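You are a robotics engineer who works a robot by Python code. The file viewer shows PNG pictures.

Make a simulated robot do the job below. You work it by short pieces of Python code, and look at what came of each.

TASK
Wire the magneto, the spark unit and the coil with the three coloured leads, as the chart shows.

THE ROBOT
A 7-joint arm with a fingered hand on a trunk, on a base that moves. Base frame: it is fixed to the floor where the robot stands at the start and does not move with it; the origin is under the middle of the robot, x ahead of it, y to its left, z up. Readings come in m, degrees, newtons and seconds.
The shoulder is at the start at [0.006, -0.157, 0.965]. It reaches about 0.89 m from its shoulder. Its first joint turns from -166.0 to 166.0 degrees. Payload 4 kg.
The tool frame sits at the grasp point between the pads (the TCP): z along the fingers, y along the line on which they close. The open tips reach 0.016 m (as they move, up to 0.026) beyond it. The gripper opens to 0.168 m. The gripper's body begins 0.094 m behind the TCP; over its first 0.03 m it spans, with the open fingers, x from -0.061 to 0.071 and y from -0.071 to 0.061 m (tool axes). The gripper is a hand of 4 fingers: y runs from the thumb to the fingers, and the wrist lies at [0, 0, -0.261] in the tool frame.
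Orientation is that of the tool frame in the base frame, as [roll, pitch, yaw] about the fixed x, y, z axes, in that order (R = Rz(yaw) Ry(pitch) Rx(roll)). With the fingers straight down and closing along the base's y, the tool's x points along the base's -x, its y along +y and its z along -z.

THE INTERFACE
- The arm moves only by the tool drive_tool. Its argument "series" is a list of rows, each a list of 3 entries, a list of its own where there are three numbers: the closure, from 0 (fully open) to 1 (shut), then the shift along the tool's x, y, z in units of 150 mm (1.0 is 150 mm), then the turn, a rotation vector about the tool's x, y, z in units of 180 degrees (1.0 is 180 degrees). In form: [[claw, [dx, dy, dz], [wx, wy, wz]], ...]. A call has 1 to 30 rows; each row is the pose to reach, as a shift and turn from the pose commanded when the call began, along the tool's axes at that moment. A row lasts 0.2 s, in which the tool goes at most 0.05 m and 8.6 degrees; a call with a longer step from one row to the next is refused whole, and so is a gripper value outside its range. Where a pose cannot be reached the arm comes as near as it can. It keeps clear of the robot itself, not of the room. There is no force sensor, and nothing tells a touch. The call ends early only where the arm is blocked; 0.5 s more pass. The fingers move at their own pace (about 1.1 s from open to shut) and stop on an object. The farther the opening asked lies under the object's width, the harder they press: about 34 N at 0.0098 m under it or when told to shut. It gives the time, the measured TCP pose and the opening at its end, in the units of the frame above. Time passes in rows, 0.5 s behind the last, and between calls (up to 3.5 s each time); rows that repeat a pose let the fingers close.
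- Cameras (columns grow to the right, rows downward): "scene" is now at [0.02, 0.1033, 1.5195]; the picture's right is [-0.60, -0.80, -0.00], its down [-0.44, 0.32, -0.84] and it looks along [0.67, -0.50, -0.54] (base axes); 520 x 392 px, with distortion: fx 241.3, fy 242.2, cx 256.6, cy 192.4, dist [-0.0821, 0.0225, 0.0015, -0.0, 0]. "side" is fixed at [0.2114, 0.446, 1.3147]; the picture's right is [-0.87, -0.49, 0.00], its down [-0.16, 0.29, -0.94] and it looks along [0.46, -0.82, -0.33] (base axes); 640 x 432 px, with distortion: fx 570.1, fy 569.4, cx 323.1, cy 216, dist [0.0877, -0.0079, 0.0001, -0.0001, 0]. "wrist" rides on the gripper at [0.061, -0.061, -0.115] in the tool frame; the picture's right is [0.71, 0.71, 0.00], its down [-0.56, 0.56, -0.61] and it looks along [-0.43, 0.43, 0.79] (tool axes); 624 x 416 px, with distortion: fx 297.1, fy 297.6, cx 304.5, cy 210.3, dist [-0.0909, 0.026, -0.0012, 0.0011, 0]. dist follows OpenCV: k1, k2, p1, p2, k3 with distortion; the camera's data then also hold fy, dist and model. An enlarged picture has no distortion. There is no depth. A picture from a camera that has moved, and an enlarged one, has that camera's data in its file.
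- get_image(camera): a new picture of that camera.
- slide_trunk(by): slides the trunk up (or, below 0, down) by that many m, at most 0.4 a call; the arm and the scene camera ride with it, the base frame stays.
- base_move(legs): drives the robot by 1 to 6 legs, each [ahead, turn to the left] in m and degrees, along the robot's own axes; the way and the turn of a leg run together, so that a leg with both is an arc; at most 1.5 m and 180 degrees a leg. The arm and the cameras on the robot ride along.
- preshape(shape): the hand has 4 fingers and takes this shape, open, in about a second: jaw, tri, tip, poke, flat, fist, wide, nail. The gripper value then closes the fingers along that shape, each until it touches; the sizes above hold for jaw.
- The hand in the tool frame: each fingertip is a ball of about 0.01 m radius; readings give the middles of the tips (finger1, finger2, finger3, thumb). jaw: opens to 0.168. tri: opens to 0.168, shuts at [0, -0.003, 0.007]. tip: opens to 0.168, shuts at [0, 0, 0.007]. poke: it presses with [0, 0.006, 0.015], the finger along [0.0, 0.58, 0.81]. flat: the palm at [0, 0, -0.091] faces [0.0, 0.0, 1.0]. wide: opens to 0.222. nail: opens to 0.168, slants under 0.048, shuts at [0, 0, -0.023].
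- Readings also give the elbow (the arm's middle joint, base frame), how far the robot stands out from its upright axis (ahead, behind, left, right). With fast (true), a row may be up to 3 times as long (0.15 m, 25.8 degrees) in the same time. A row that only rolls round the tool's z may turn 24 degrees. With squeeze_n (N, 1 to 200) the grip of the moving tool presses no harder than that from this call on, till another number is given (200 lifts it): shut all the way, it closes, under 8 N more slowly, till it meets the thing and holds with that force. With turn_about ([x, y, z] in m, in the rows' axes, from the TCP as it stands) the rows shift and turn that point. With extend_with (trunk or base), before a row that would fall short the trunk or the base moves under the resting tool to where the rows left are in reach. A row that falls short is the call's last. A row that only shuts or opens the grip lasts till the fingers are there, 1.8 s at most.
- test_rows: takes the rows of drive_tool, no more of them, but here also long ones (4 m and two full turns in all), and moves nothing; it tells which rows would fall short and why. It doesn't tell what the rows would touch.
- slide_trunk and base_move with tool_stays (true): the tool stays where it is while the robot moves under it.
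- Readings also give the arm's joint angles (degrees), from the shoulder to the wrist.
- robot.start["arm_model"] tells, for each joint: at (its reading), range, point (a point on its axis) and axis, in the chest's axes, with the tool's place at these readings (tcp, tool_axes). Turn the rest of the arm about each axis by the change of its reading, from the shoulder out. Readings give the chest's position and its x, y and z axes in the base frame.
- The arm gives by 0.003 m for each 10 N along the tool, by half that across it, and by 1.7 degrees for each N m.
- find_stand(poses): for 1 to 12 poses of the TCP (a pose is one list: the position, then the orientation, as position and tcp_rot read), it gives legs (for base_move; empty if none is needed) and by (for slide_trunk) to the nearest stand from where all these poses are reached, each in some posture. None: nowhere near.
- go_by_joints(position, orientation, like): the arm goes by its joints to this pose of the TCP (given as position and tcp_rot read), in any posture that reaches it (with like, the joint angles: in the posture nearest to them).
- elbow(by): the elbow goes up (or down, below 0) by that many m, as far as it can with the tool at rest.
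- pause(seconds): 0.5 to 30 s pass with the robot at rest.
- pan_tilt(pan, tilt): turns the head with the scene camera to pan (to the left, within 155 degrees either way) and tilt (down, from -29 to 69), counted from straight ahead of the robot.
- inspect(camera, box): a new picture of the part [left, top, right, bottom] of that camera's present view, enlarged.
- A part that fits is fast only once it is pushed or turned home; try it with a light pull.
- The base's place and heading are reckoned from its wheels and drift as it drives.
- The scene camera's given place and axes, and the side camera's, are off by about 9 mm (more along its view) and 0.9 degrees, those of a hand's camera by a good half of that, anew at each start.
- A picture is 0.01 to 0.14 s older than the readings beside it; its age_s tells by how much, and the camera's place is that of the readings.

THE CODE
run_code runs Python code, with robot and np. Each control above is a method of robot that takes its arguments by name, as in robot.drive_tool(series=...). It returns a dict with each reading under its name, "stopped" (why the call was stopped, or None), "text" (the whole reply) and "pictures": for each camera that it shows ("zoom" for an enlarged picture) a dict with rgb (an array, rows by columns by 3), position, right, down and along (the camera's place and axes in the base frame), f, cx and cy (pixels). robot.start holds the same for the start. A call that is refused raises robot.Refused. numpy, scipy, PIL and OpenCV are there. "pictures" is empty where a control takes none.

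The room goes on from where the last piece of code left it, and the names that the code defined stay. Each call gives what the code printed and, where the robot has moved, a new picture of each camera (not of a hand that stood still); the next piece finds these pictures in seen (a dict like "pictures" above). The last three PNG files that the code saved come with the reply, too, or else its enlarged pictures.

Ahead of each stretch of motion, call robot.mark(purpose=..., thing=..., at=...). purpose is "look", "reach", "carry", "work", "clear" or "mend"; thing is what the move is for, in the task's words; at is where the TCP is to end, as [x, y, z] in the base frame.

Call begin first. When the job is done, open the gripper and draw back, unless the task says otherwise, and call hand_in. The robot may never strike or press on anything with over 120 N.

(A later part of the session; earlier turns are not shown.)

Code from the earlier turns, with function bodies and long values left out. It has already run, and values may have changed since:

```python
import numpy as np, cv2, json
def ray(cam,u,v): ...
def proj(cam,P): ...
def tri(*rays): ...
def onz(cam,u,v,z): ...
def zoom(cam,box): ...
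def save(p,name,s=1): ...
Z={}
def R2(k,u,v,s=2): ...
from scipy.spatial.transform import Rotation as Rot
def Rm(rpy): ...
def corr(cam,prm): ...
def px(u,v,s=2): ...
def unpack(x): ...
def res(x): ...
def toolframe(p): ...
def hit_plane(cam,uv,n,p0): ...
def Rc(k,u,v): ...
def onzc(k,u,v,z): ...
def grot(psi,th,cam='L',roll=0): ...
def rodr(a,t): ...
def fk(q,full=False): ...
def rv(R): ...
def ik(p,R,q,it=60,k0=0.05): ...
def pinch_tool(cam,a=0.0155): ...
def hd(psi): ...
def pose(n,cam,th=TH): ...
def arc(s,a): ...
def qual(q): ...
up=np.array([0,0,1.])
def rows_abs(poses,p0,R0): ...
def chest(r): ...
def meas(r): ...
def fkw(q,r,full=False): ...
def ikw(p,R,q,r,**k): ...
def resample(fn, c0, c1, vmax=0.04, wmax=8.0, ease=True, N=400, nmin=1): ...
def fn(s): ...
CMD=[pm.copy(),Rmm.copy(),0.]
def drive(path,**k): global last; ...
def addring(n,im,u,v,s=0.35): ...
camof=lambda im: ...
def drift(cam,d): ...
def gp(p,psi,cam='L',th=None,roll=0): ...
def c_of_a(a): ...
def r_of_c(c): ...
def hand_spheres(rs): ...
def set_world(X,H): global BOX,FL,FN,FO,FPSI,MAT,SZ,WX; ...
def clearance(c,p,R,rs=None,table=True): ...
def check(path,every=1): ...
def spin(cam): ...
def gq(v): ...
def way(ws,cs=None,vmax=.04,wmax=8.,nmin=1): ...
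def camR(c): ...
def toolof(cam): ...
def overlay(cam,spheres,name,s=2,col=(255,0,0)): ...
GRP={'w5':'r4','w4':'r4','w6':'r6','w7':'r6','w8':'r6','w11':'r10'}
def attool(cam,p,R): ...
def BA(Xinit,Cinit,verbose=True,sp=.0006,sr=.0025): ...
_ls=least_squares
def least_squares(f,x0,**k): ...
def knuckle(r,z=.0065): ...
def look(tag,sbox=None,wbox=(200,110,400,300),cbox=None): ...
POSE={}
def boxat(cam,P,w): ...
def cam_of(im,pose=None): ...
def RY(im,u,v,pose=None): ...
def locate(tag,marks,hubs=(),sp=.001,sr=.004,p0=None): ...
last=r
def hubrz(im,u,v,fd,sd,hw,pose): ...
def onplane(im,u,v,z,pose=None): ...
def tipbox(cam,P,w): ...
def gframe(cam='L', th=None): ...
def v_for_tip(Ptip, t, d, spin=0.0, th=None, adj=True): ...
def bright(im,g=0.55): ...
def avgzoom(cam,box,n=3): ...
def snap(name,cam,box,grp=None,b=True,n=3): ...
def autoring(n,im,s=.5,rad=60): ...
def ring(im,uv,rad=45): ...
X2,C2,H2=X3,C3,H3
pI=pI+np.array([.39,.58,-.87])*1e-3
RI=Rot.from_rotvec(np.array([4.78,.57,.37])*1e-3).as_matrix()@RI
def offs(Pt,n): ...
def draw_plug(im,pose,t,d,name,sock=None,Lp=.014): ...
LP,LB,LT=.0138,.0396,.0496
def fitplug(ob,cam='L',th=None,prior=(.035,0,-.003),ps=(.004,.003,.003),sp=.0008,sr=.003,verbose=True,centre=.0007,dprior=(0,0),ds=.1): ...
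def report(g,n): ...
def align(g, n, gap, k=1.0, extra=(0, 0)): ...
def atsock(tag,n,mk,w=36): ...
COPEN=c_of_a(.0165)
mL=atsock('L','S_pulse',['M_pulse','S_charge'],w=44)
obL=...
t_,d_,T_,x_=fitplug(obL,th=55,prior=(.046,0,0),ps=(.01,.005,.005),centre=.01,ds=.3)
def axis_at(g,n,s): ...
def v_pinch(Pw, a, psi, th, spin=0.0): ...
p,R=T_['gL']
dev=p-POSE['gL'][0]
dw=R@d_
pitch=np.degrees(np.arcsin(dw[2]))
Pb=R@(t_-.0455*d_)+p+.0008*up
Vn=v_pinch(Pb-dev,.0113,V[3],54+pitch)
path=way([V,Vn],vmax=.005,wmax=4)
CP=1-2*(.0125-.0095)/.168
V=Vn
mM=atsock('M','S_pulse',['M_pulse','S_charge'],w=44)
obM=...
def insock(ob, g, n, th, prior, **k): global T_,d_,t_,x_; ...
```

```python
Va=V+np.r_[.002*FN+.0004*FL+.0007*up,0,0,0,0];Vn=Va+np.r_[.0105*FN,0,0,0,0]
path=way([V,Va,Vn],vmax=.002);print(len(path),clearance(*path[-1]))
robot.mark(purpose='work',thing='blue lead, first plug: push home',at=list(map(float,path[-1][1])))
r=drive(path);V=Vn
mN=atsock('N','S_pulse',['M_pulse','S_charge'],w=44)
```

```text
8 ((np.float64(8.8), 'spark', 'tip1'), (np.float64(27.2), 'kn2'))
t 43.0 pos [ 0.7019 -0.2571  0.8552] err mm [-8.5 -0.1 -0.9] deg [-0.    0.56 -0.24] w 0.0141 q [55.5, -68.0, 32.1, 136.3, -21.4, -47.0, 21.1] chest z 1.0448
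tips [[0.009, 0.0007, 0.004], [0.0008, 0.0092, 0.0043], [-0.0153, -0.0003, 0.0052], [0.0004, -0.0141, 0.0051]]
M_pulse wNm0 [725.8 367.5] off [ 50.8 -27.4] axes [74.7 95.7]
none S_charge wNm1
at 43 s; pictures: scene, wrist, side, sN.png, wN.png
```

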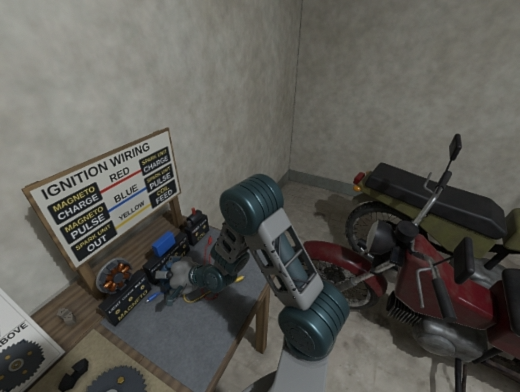

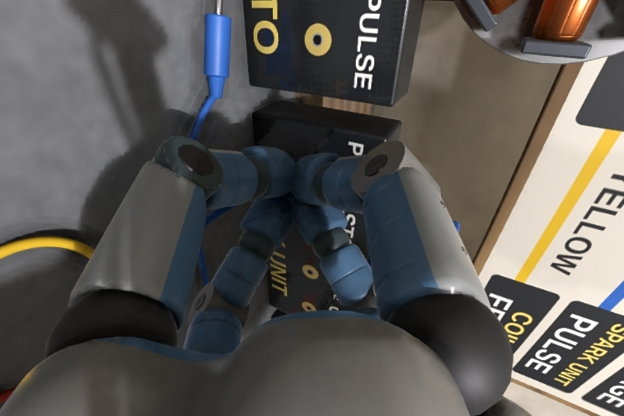

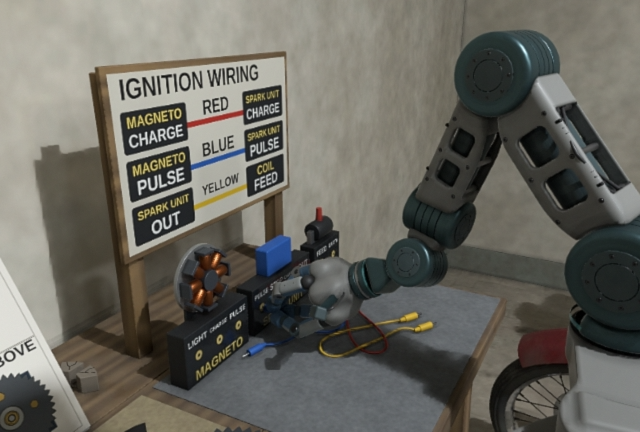

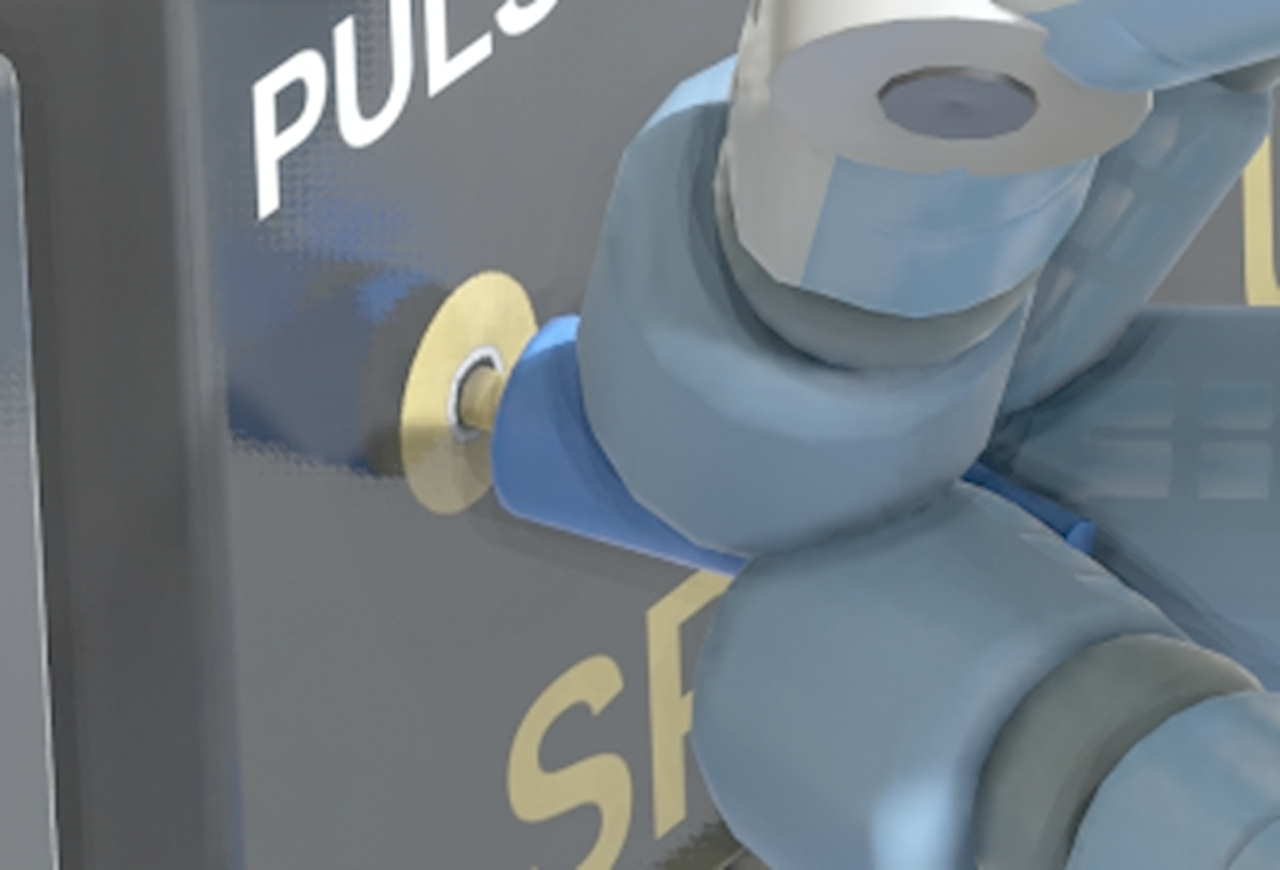

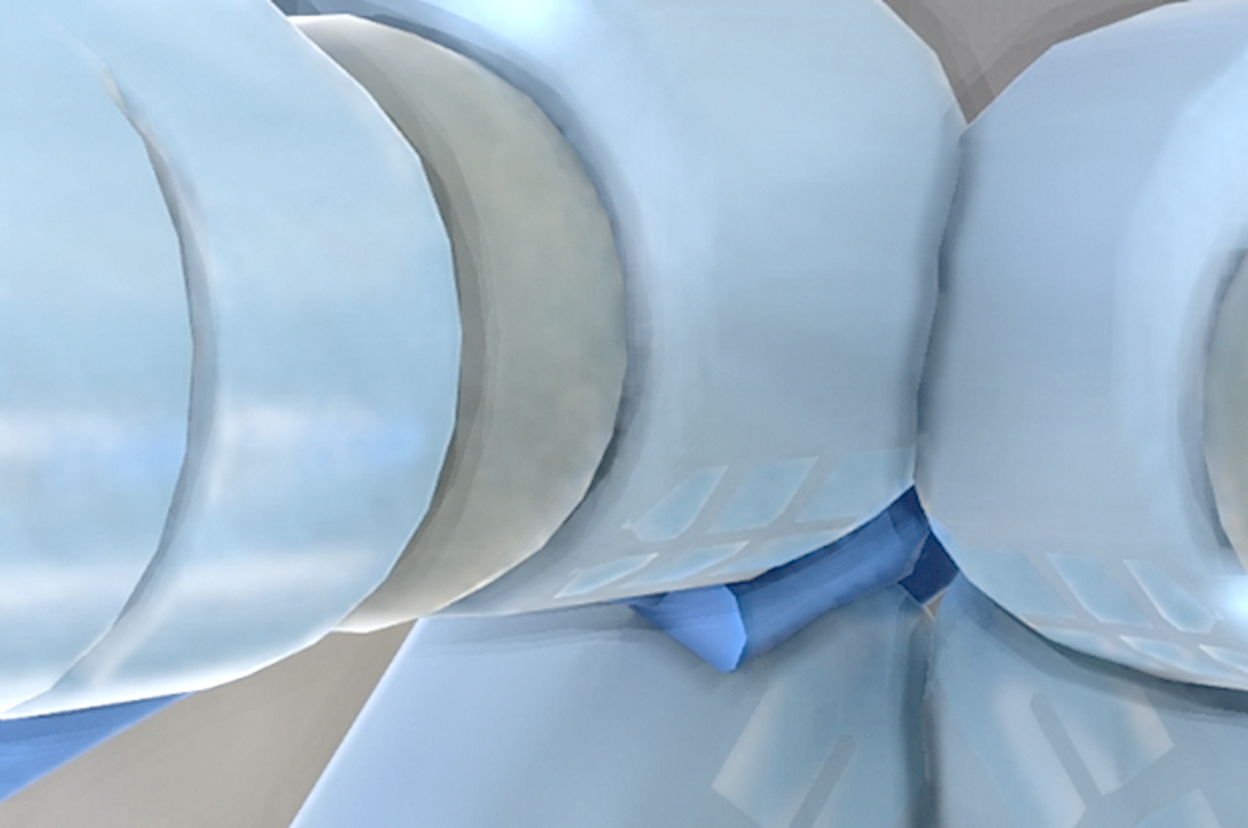

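```python
uv=ring(Z['wNm1'],proj(cam_of('wNm1'),X2['S_charge'])[0]+[33,-30],130);print(uv)
if uv is not None: mN=mN+[('gN','wNm1','mark',uv[0][0]*2+.5,uv[0][1]*2+.5,.2,'S_charge')]
def hubs_w(tag):
    Z['w'+tag+'h']=zoom('wrist',[160,120,430,210]);GRP['w'+tag+'h']='g'+tag
obN=[('gN','sN','edge',530,520,.12),('gN','sN','edge',740,574,.12),('gN','sN','frim',493,452,.15),('gN','sN','frim',520,358,.15),('gN','sN','frim',568,316,.15),('gN','sN','pin',490,368,.3),('gN','sN','pin',485,429,.3),
     ('gN','wN','back',705,620,.5),('gN','sN','back',1072,548,1.2),('gN','wN','rrim',915,597,.4)]+mN
insock(obN,'gN','S_pulse',62.2,(.047,0,.009),sp=.004,sr=.01)
draw_plug('sN',T_['gN'],t_,d_,'o1.png','S_pulse',LP)
p,R=T_['gN'];pc,Rc_=POSE['gN'][:2];e=R.T@(p-pc-np.array([-1.38,-.4,-.13])*1e-3);F=R@(e/np.array([.15,.15,.3])*1e3);print('force on hand',F@FN,F@FL,F[2])
```

```text
(array([348.2692, 161.7494]), array([32.5945, 53.6545]))
tip fwd/left/up mm [44.   10.81 17.58] +- [1.64 2.21 1.44] yaw,pitch [14.8 12.5] +- [2.5 1.5]
gN dev [-7.92 -1.66 -1.43] [ 0.17 -0.59  0.03]
res [ 2.3 -2.  -2.1 -3.8 10.8 -1.5  0.9  1.7  1.6  0.6  1.2  1.2  0.2 -0.4 -0.1 -0.2]
tip from S_pulse fwd/left/up [ 5.5  11.35  8.14] dir left/up deg [16.8 13. ]
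front [-7.32  7.31  5.01] rear [-31.29  -0.24  -0.84] back [-40.58  -3.16  -3.11]
tips [array([-30.5 ,   4.72,  11.36]), array([-29.58,  -7.05,  11.38]), array([-36.84, -12.03,  -5.13]), array([-37.28,   8.83,  -3.85])]
force on hand -28.102523349314676 -6.802436871462637 -16.73848037146002
at 43 s; pictures: o1.png
```

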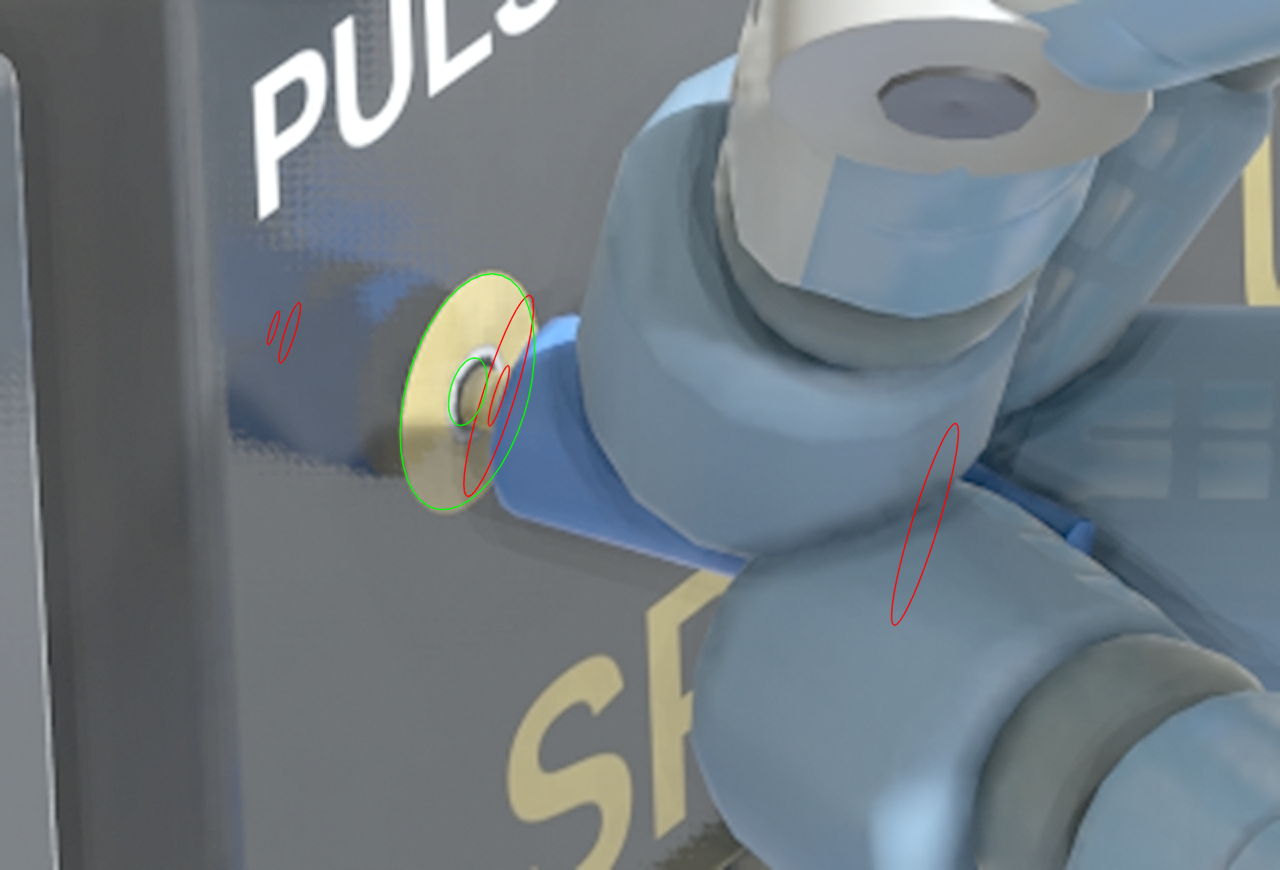

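```python
def fithand(g,marks,hubs,sp=.004,sr=.006,pri=None):
    p0,R0=POSE[g][:2]
    def f(x):
        p=p0+x[:3];R=Rot.from_rotvec(x[3:]).as_matrix()@R0;r=list((x-(np.zeros(6) if pri is None else pri))/np.array([sp]*3+[sr]*3))
        for o in marks+hubs:
            P=(X2[o[6]] if isinstance(o[6],str) else o[6]) if o[2]=='mark' else R@o[6]+p
            oo,dd=RY(o[1],o[3],o[4],(p,R));e1=np.cross(dd,[0,0,1.]);e1/=np.linalg.norm(e1);e2=np.cross(dd,e1);r+=[(P-oo)@e1/o[5]*1e3,(P-oo)@e2/o[5]*1e3]
        return np.array(r)
    s=_ls(f,np.zeros(6),x_scale=.01,method='lm');x=s.x;sd=np.sqrt(np.diag(np.linalg.inv(s.jac.T@s.jac)))
    print(g,'dev',np.round(x[:3]*1e3,2),'+-',np.round(sd[:3]*1e3,2),np.round(np.degrees(x[3:]),2),'+-',np.round(np.degrees(sd[3:]),2),'res',np.round(s.fun[6:],1))
    return p0+x[:3],Rot.from_rotvec(x[3:]).as_matrix()@R0
def fitsock(ob,n,hands={},x0=(.008,0,0)):
    # plug in the hole: depth, yaw, pitch, small shift at the mouth
    def un(x):
        d=np.cos(x[2])*(np.cos(x[1])*FN+np.sin(x[1])*FL)+np.sin(x[2])*up;return X2[n]+x[3]*FL+x[4]*up+x[0]*d,d
    def f(x):
        tw,dw=un(x);r=[x[3]/.0003,x[4]/.0003,x[1]/.1,x[2]/.15]
        for o in ob:
            g,im,k,u,v,s=o[:6]
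            if k=='mark' or k.startswith('hub'): continue
            oo,dd=RY(im,u,v,hands.get(g));s=s*1e-3
            if k in('edge','pin'): nn=np.cross(dd,dw);r.append((abs((tw-oo)@nn)/np.linalg.norm(nn)-(.006 if k=='edge' else .0018))/s);continue
            if k in('frim','rrim'):
                c=tw-dw*(LP+.0002 if k=='frim' else LB-.0002);q=oo+dd*((c-oo)@dw)/(dd@dw)-c;nn=np.linalg.norm(q);m=np.cross(dd,np.cross(dw,q/nn));m/=np.linalg.norm(m);r.append((nn-.006)*abs(m@q/nn)/s);continue
            P=tw-dw*{'tip':0,'front':LP,'back':LT}[k];e1=np.cross(dd,[0,0,1.]);e1/=np.linalg.norm(e1);e2=np.cross(dd,e1);r+=[(P-oo)@e1/s,(P-oo)@e2/s]
        return np.array(r)
    s=_ls(f,np.r_[x0,0,0],x_scale=.01,method='lm');x=s.x;sd=np.sqrt(np.diag(np.linalg.inv(s.jac.T@s.jac)))
    print('depth %.1f +-%.1f mm, gap %.1f, yaw %.1f +-%.1f, pitch %.1f +-%.1f'%(x[0]*1e3,sd[0]*1e3,(LP-x[0])*1e3,*np.degrees([x[1],sd[1],x[2],sd[2]])),'res',np.round(s.fun,1))
    return un(x)
save(seen['wrist'],'tmp.png',2)
h1=hubrz('wNf',2*378.5,2*164,(1,0),(0,-1),.0104,POSE['gN'][:2]);print(h1);hb=np.array([h1[0],-.0104,h1[1]])
hM=fithand('gM',mM,[('gM','sM','hub',1055,135,.3,hb)]);hN=fithand('gN',mN,[('gN','sN','hub',957,103,.3,hb)])
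fitsock(obM,'S_pulse',{'gM':hM},(.003,0,0));fitsock(obN,'S_pulse',{'gN':hN})
for h in (hM,hN): print(offs(h[1]@pinch_tool('L',.0104)+h[0],'S_pulse'))
for g in ('gM','gN'): print('cmd',offs(POSE[g][1]@pinch_tool('L',.0104)+POSE[g][0],'S_pulse'))
```

```text
(np.float64(0.05077303050614319), np.float64(-0.04138820126369145))
gM dev [-1.49 -0.55 -0.22] +- [0.3  0.23 0.23] [-0.05 -0.14 -0.14] +- [0.1  0.2  0.12] res [ 0.  -0.2  0.1 -0.   0.  -0.3]
gN dev [-7.44 -1.64 -1.17] +- [0.29 0.22 0.22] [ 0.07  0.02 -0.13] +- [0.1  0.2  0.13] res [-0.1 -0.   0.1  0.1  0.   0. ]
depth 2.9 +-0.3 mm, gap 10.9, yaw 0.7 +-0.9, pitch 1.2 +-0.7 res [ 0.4 -0.6  0.1  0.1  1.1 -0.3  0.3 -0.2 -0.5 -0.1 -0.  -1.  -0.9 -1.   0.7  0.   0.6 -0.9]
depth 8.2 +-0.3 mm, gap 5.6, yaw 0.8 +-1.0, pitch 0.4 +-0.8 res [ 0.4 -0.5  0.1  0.   0.4 -0.6  0.3 -0.2 -0.3  0.  -0.5 -1.  -0.1 -0.   0.3 -1.6]
[-41.6   -0.81  -4.87]
[-35.1   -1.35  -5.12]
cmd [-40.13  -0.27  -4.65]
cmd [-27.63   0.13  -3.95]
at 43 s; pictures: tmp.png
```

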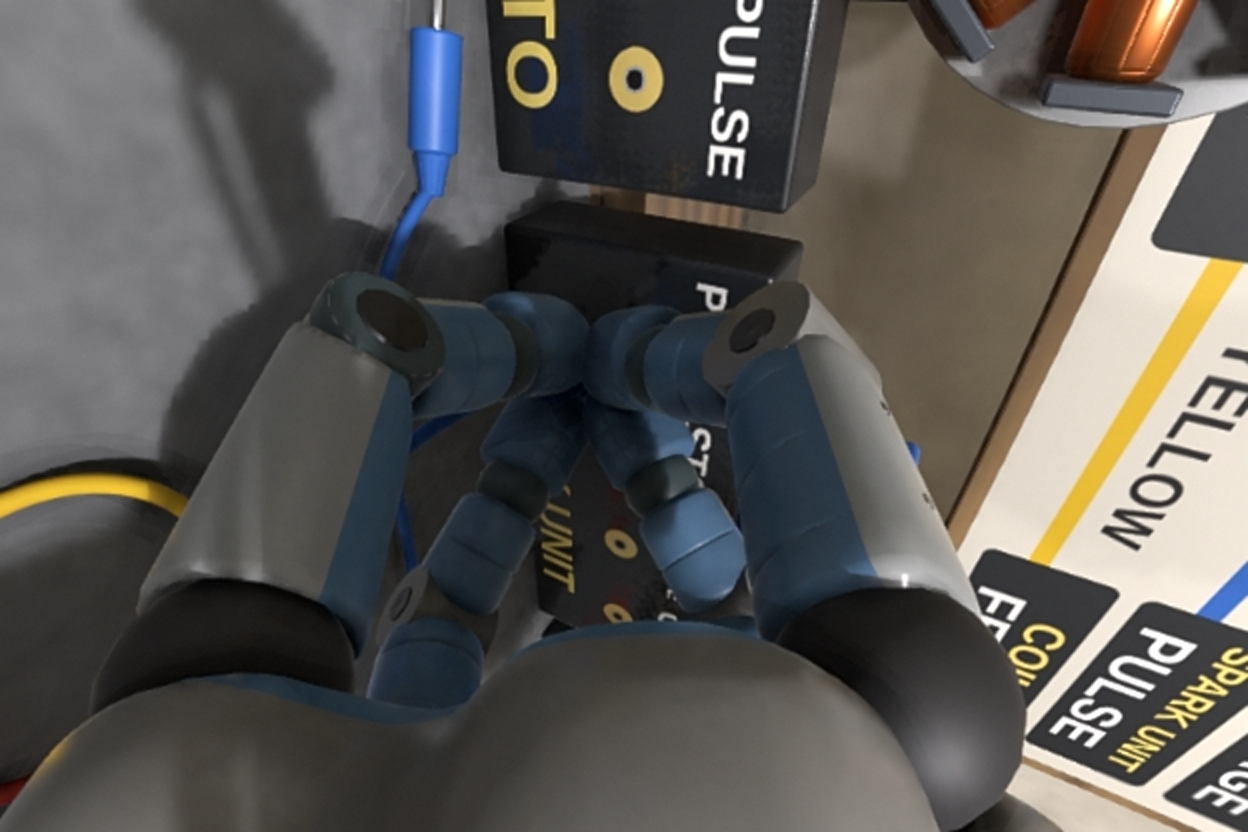

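```python
Vn=V+np.r_[.003*FN+.0003*FL+.0002*up,0,0,0,0]
r=drive(way([V,Vn],vmax=.0015));V=Vn
snap('sO','side',boxat('side',X2['S_pulse']-.012*FN,44))
```

```text
t 44.2 pos [ 0.7078 -0.2558  0.8564] err mm [-5.5  0.8  0.1] deg [ 0.09  0.52 -0.24] w 0.0141 q [54.7, -67.5, 32.1, 135.9, -20.8, -46.8, 21.8] chest z 1.0448
tips [[0.009, 0.0007, 0.004], [0.0008, 0.0092, 0.0043], [-0.0137, -0.0002, 0.0049], [0.0004, -0.0141, 0.0051]]
at 44 s; pictures: scene, wrist, side, sO.png
```

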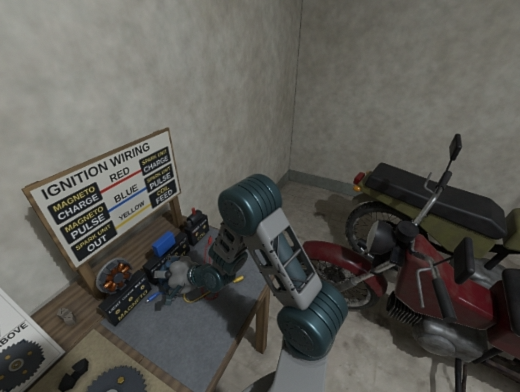

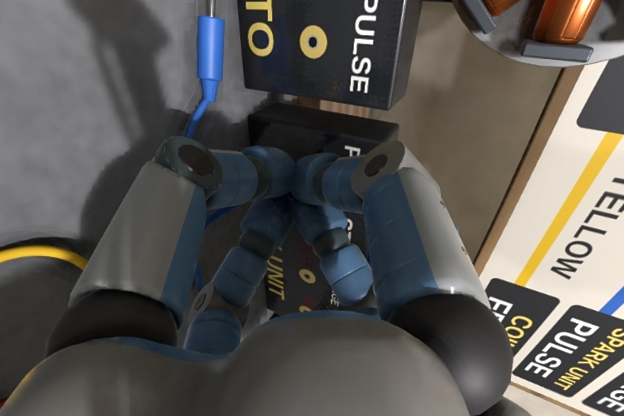

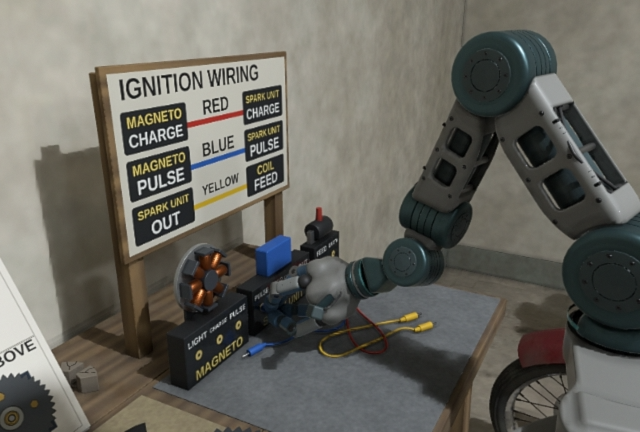

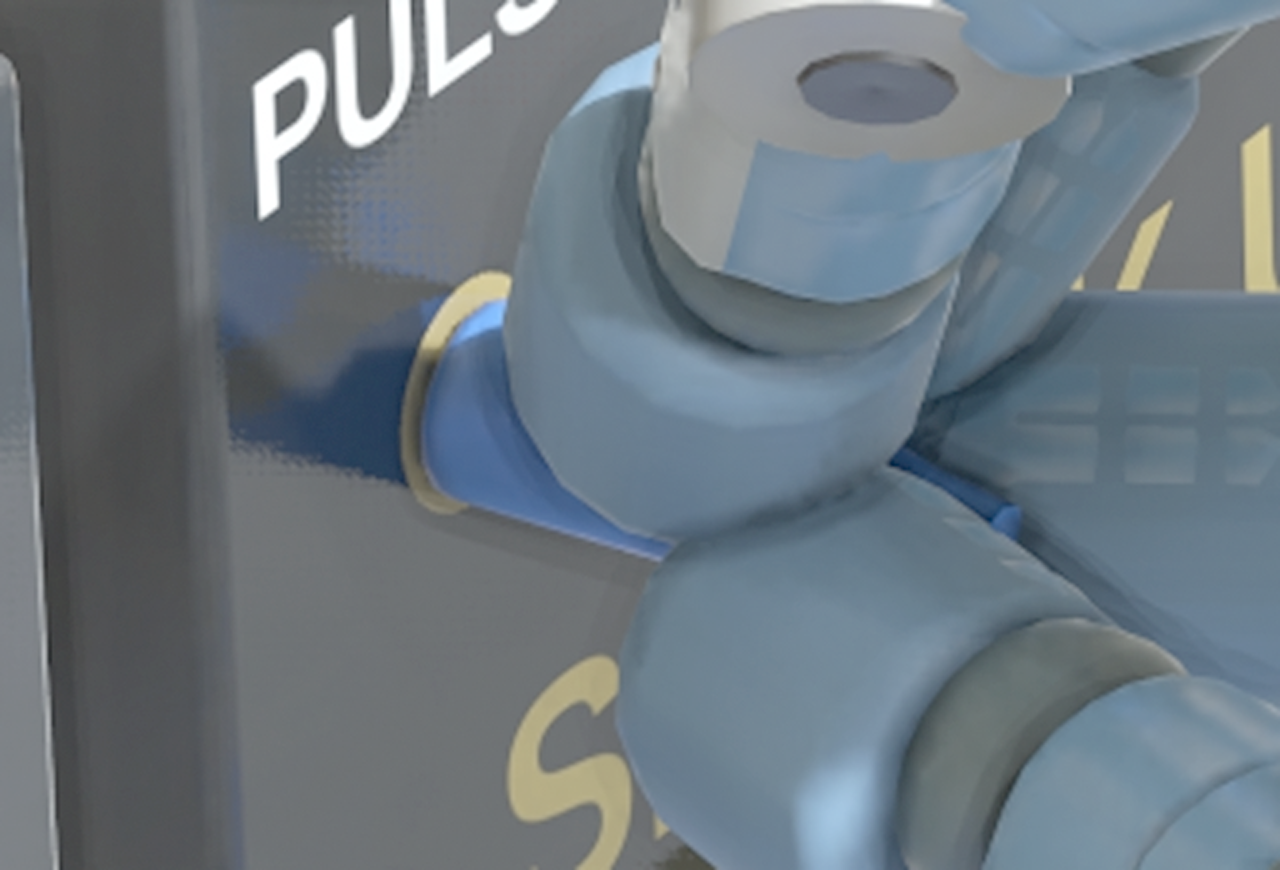

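```python
Vn=V+np.r_[.002*FN,0,0,0,0]
r=drive(way([V,Vn],vmax=.002));V=Vn
snap('sP','side',boxat('side',X2['S_pulse']-.012*FN,44))
Vn=V+np.r_[-.0078*FN-.0005*FL-.0004*up,0,0,0,0]
robot.mark(purpose='work',thing='blue lead, first plug: light pull',at=list(map(float,gq(Vn)[0])))
r=drive(way([V,Vn],vmax=.003));V=Vn
snap('sQ','side',boxat('side',X2['S_pulse']-.012*FN,44))
```

```text
t 44.8 pos [ 0.7081 -0.2558  0.8564] err mm [-7.2  0.8  0.1] deg [ 0.15  0.67 -0.21] w 0.0141 q [54.6, -67.4, 32.1, 135.9, -20.7, -46.6, 22.0] chest z 1.0448
tips [[0.009, 0.0007, 0.004], [0.0008, 0.0092, 0.0043], [-0.0137, -0.0002, 0.0049], [0.0004, -0.0141, 0.0051]]
t 45.8 pos [ 0.7073 -0.2551  0.8564] err mm [-0.3  2.1  0.5] deg [ 0.04  0.12 -0.15] w 0.014 q [55.1, -67.8, 32.2, 136.2, -21.3, -47.5, 21.3] chest z 1.0443
tips [[0.009, 0.0007, 0.004], [0.0008, 0.0092, 0.0043], [-0.0137, -0.0002, 0.0049], [0.0004, -0.0141, 0.0051]]
at 46 s; pictures: scene, wrist, side, sP.png, sQ.png
```

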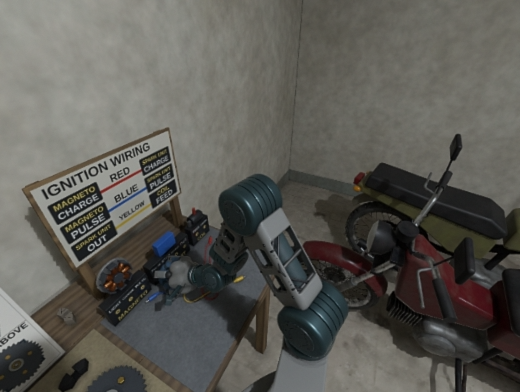

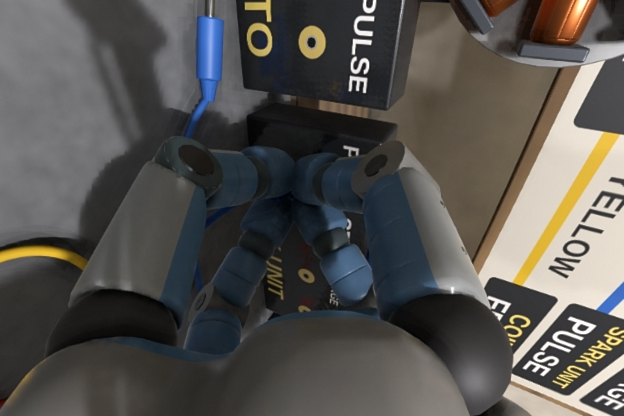

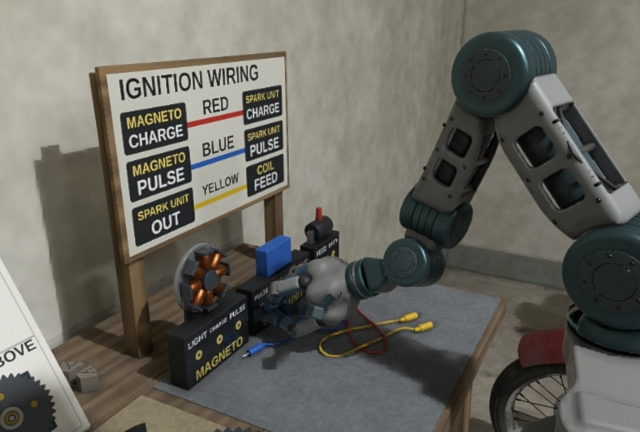

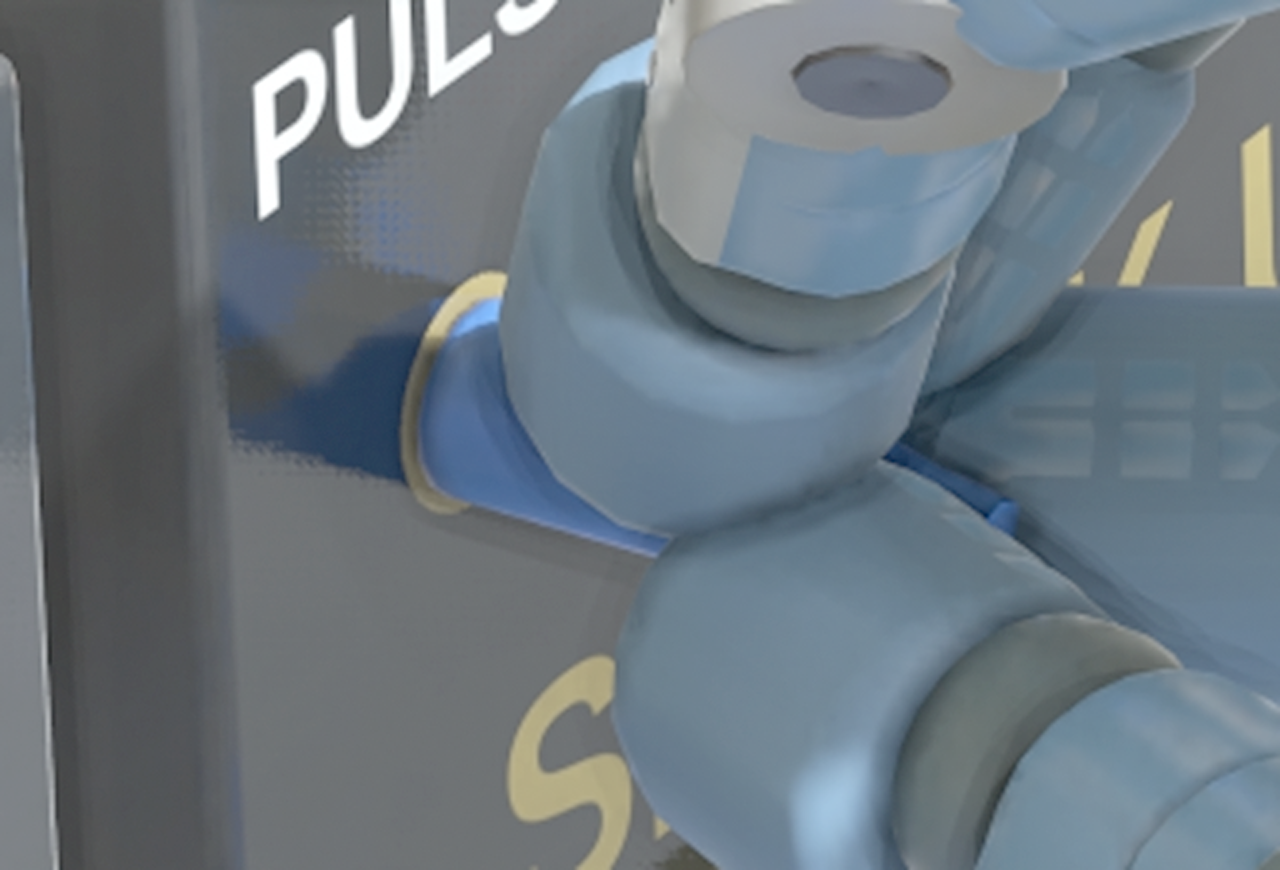

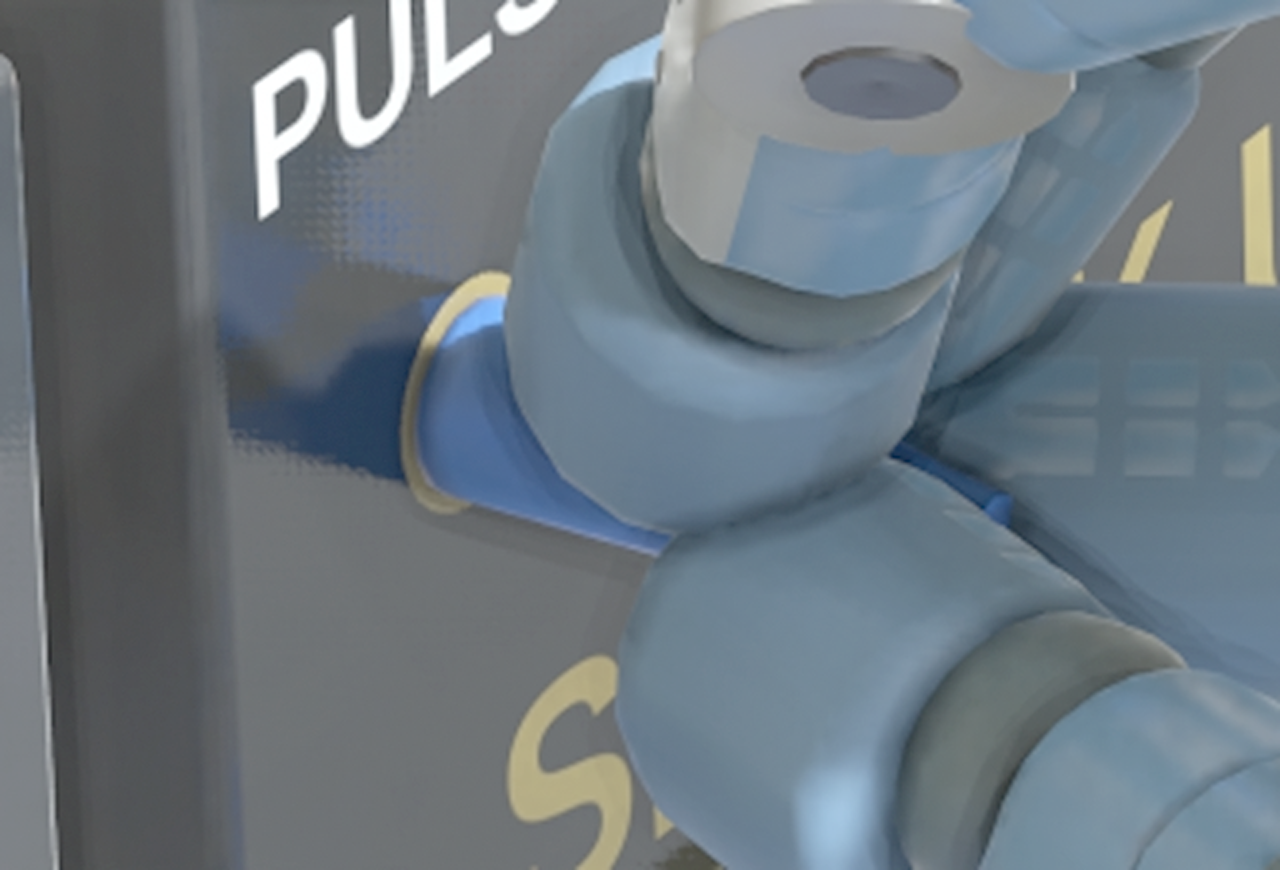

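```python
SOCK_B={'S_pulse':'b2'}
def add_plug_box(n):
    y=(X2[n]-FO)@FL;z=X2[n][2]-MAT;BOX['plug_'+n]=([-.026,y-.006,z-.006],[0,y+.006,z+.006]);BOX['boot_'+n]=([-.037,y-.0035,z-.0035],[-.026,y+.0035,z+.0035])
add_plug_box('S_pulse')
Vn=np.r_[.690,-.216,.852,32,55,0,0]
w1=V+np.r_[-.014*FN+.006*up,0,-2,0,0];w2=np.r_[.682,-.245,.868,12,57,0,0]
cA=c_of_a(.0135)
path=[(COPEN,CMD[0].copy(),CMD[1].copy())]*2+way([V,w1,w2,Vn],[COPEN,COPEN,COPEN,COPEN],vmax=.015,wmax=7)
path=path[:-3]+[(cA,p,R) for c,p,R in path[-3:]]
check(path)
robot.mark(purpose='clear',thing='blue lead, first plug',at=list(map(float,path[-1][1])))
r=drive(path);V=Vn
POSE['gR']=(CMD[0].copy(),CMD[1].copy(),last)
snap('sR','side',boxat('side',np.array([.70,-.225,.825]),106),b=False);snap('cR','scene',boxat('scene',np.array([.69,-.225,.82]),80),b=False);snap('wR','wrist',[130,60,400,300],'gR')
```

```text
0 0.84 [ 0.708 -0.257  0.856] ((np.float64(3.5), 'plug_S_pulse', 'tip2'), (np.float64(22.1), 'kn2'))
1 0.84 [ 0.708 -0.257  0.856] ((np.float64(3.5), 'plug_S_pulse', 'tip2'), (np.float64(22.1), 'kn2'))
2 0.84 [ 0.7   -0.257  0.858] ((np.float64(4.5), 'boot_S_pulse', 'tip3'), (np.float64(25.2), 'kn2'))
3 0.84 [ 0.69  -0.256  0.868] ((np.float64(8.3), 'boot_S_pulse', 'tip2'), (np.float64(37.0), 'kn2'))
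4 0.84 [ 0.686 -0.25   0.88 ] ((np.float64(12.1), 'boot_S_pulse', 'tip2'), (np.float64(50.3), 'dist2'))
5 0.84 [ 0.685 -0.24   0.885] ((np.float64(13.4), 'boot_S_pulse', 'tip2'), (np.float64(54.8), 'tip2'))
6 0.89 [ 0.686 -0.229  0.882] ((np.float64(13.5), 'boot_S_pulse', 'tip2'), (np.float64(54.4), 'tip2'))
7 0.89 [ 0.69  -0.219  0.874] ((np.float64(10.1), 'boot_S_pulse', 'dist2'), (np.float64(46.7), 'tip2'))
8 0.89 [ 0.693 -0.214  0.869] ((np.float64(8.4), 'boot_S_pulse', 'dist2'), (np.float64(41.4), 'tip2'))
every row is in reach
t 48.5 pos [ 0.6907 -0.2125  0.8703] err mm [-2.   1.8  1.6] deg [ 0.01 -0.18  0.11] w 0.0202 q [63.6, -65.1, 34.0, 119.9, -43.4, -9.5, -3.9] chest z 1.0446
tips [[0.0187, -0.0002, 0.0071], [-0.0001, 0.0195, 0.0061], [-0.0191, 0.0004, 0.0063], [-0.0004, -0.0195, 0.005]]
at 48 s; pictures: scene, wrist, side, sR.png, cR.png, wR.png
```

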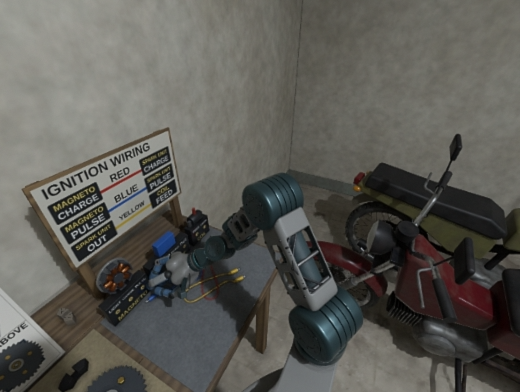

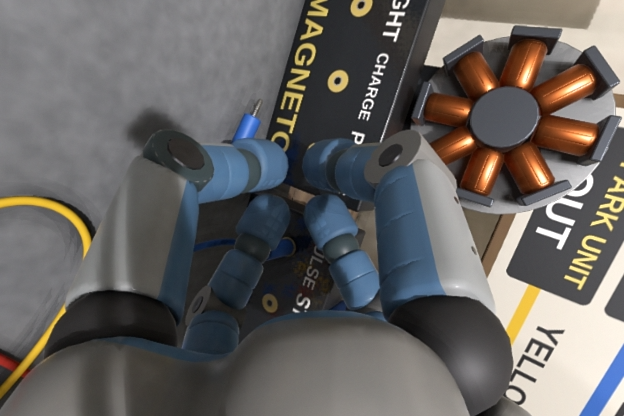

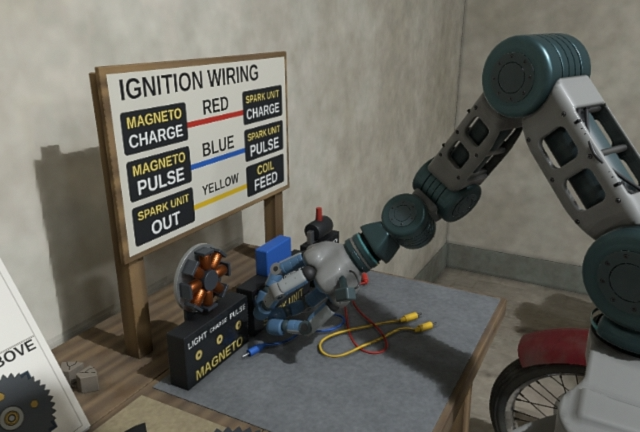

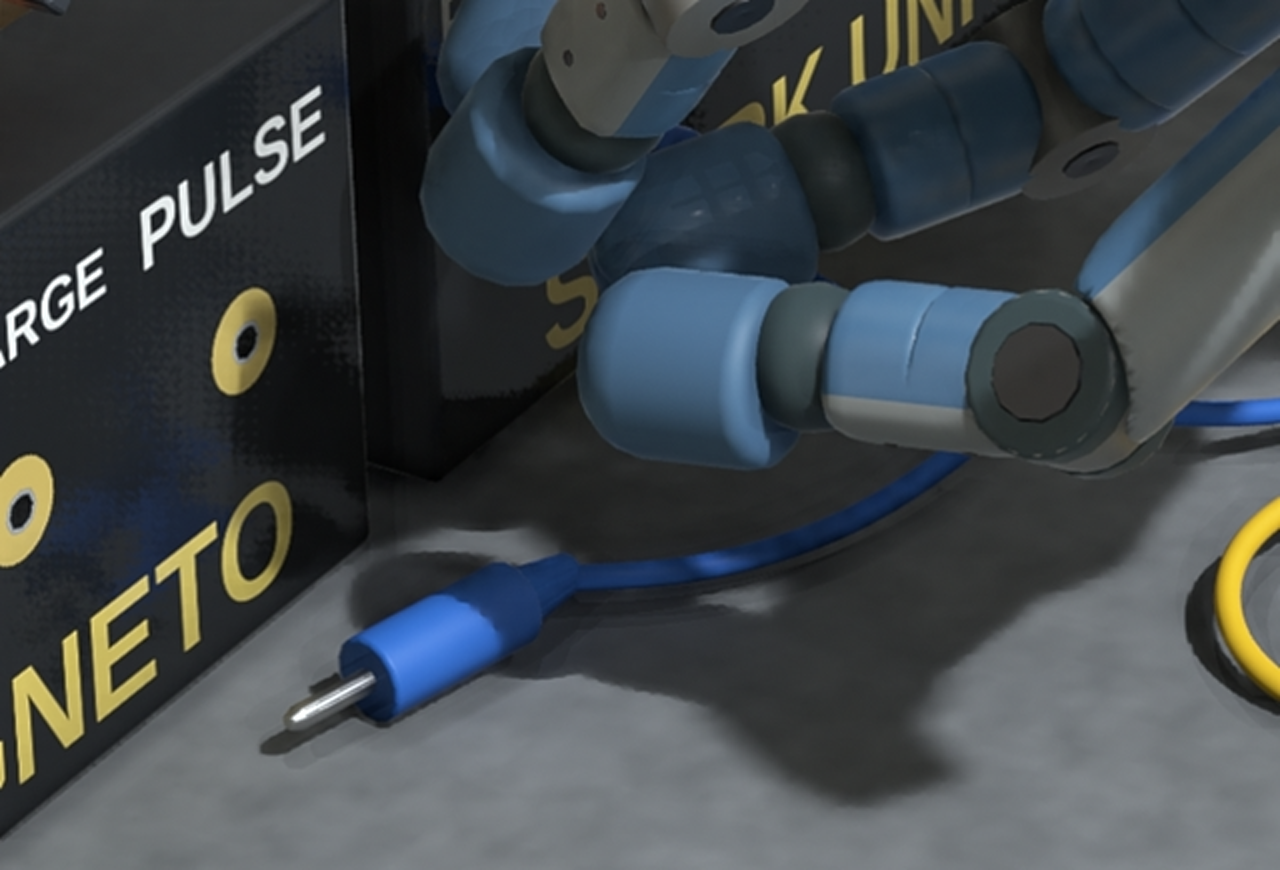

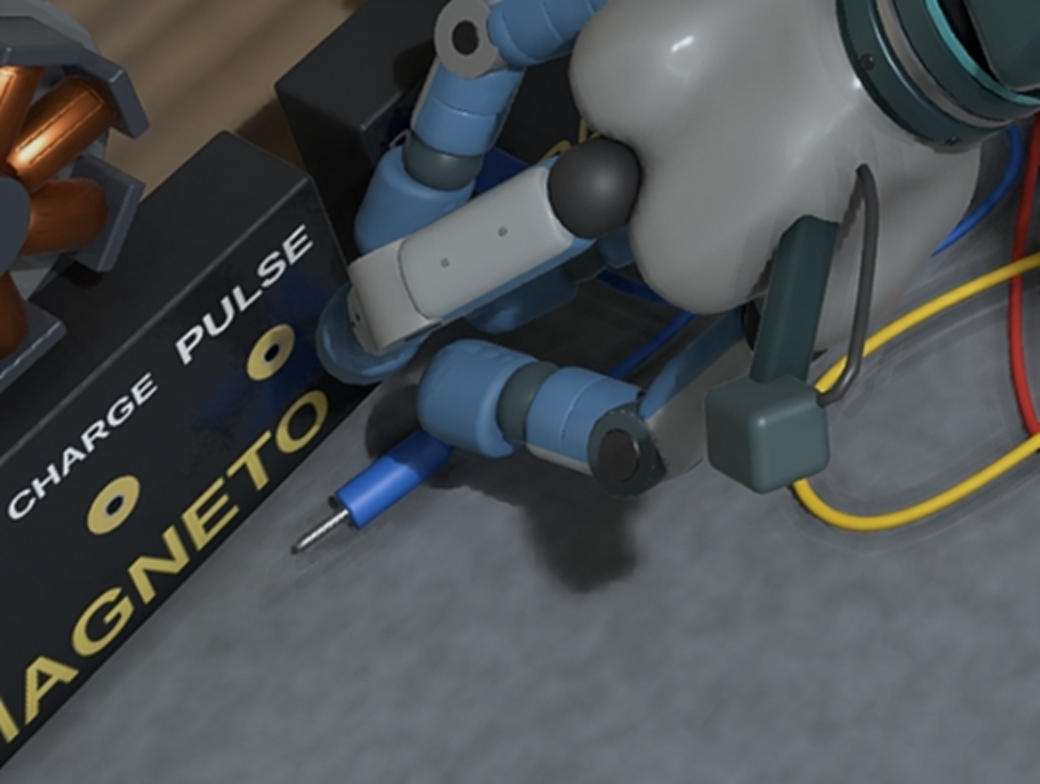

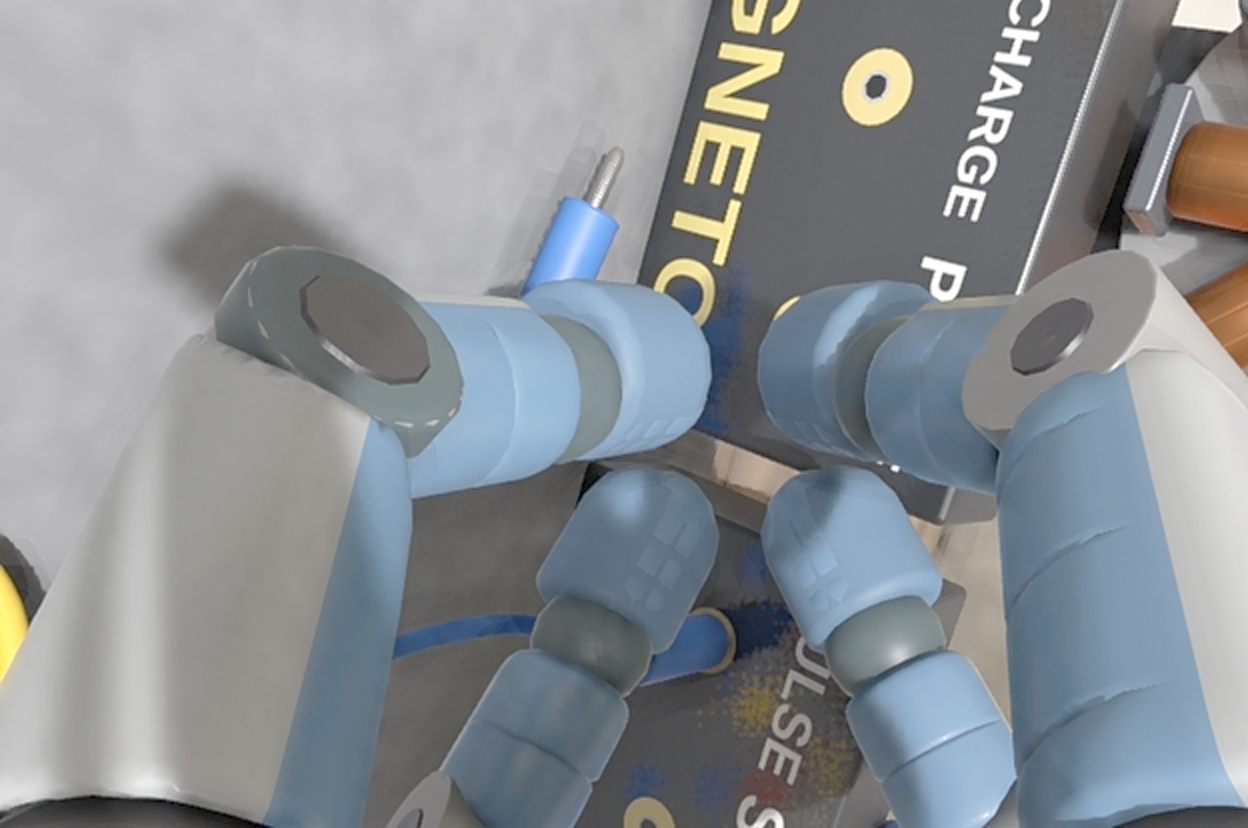

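```python
def knuckle(r,z=.0065):
    b=np.array([.0442,-.0982]);t=np.array([r,z]);d=np.linalg.norm(t-b);h=np.sqrt(max(.0586**2-d*d/4,0));e=(t-b)/d
    return (b+t)/2+h*np.array([e[1],-e[0]])
zp=H2[2]
print('tip',tri(RY('sR',290,719),RY('cR',293,551),RY('wR',618,150)),onplane('sR',290,719,zp-.0005),'back',onplane('sR',576,573,zp+.0005))
cab=[onplane('sR',u,v,z) for u,v,z in ((576,575,zp),(640,576,zp-.0015),(720,564,zp-.003),(800,540,zp-.004),(880,507,zp-.004),(950,466,zp-.004))];print(np.array(cab))
print('from the earlier wrist view',[np.round(onplane('wI2',u,v,z,(pI,RI)),4).tolist() for u,v,z in ((140,585,zp),(95,635,zp-.0015),(60,700,zp-.003),(28,785,zp-.004))])
best=[]
for s in (.006,.009,.012):
  Pc=cab[0]+s*(cab[2]-cab[0])/np.linalg.norm(cab[2]-cab[0]);Pc[2]=MAT+.0095
  for psi in (25,35,45,55):
    for th in (45,50,55):
      v=v_pinch(Pc,.0115,psi,th);best.append((clearance(c_of_a(.0115),*gq(v))[0],s,psi,th))
for b in sorted(best,reverse=True)[:14]: print(b)
```

```text
tip (array([ 0.7155, -0.1656,  0.8088]), [0.0006203596062878176, 0.0009450974866385836, 0.0006436079038113295]) [ 0.7169 -0.1675  0.808 ] back [ 0.7035 -0.2136  0.809 ]
[[ 0.7037 -0.2139  0.8085]
 [ 0.6973 -0.2199  0.807 ]
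 [ 0.6909 -0.2297  0.8055]
 [ 0.6856 -0.2415  0.8045]
 [ 0.6805 -0.2541  0.8045]
 [ 0.6778 -0.2681  0.8045]]
from the earlier wrist view [[0.7045, -0.2143, 0.8085], [0.6988, -0.2185, 0.807], [0.694, -0.2246, 0.8055], [0.6886, -0.2327, 0.8045]]
((np.float64(4.9), 'plug_S_pulse', 'dist1'), 0.009, 45, 50)
((np.float64(4.4), 'plug_S_pulse', 'dist1'), 0.006, 35, 50)
((np.float64(4.2), 'plug_S_pulse', 'dist1'), 0.009, 35, 45)
((np.float64(4.2), 'plug_S_pulse', 'dist1'), 0.006, 45, 55)
((np.float64(3.7), 'spark', 'kn1'), 0.006, 35, 45)
((np.float64(3.6), 'plug_S_pulse', 'dist1'), 0.012, 55, 55)
((np.float64(3.5), 'spark', 'kn1'), 0.009, 55, 55)
((np.float64(3.2), 'plug_S_pulse', 'dist1'), 0.012, 45, 50)
((np.float64(3.2), 'plug_S_pulse', 'dist1'), 0.006, 25, 45)
((np.float64(3.0), 'spark', 'kn1'), 0.006, 45, 50)
((np.float64(3.0), 'plug_S_pulse', 'dist1'), 0.009, 45, 55)
((np.float64(2.6), 'spark', 'kn1'), 0.012, 45, 45)
((np.float64(2.4), 'plug_S_pulse', 'dist1'), 0.006, 35, 55)
((np.float64(2.2), 'plug_S_pulse', 'dist1'), 0.009, 35, 50)
at 48 s; pictures: none, as the robot has not moved
```

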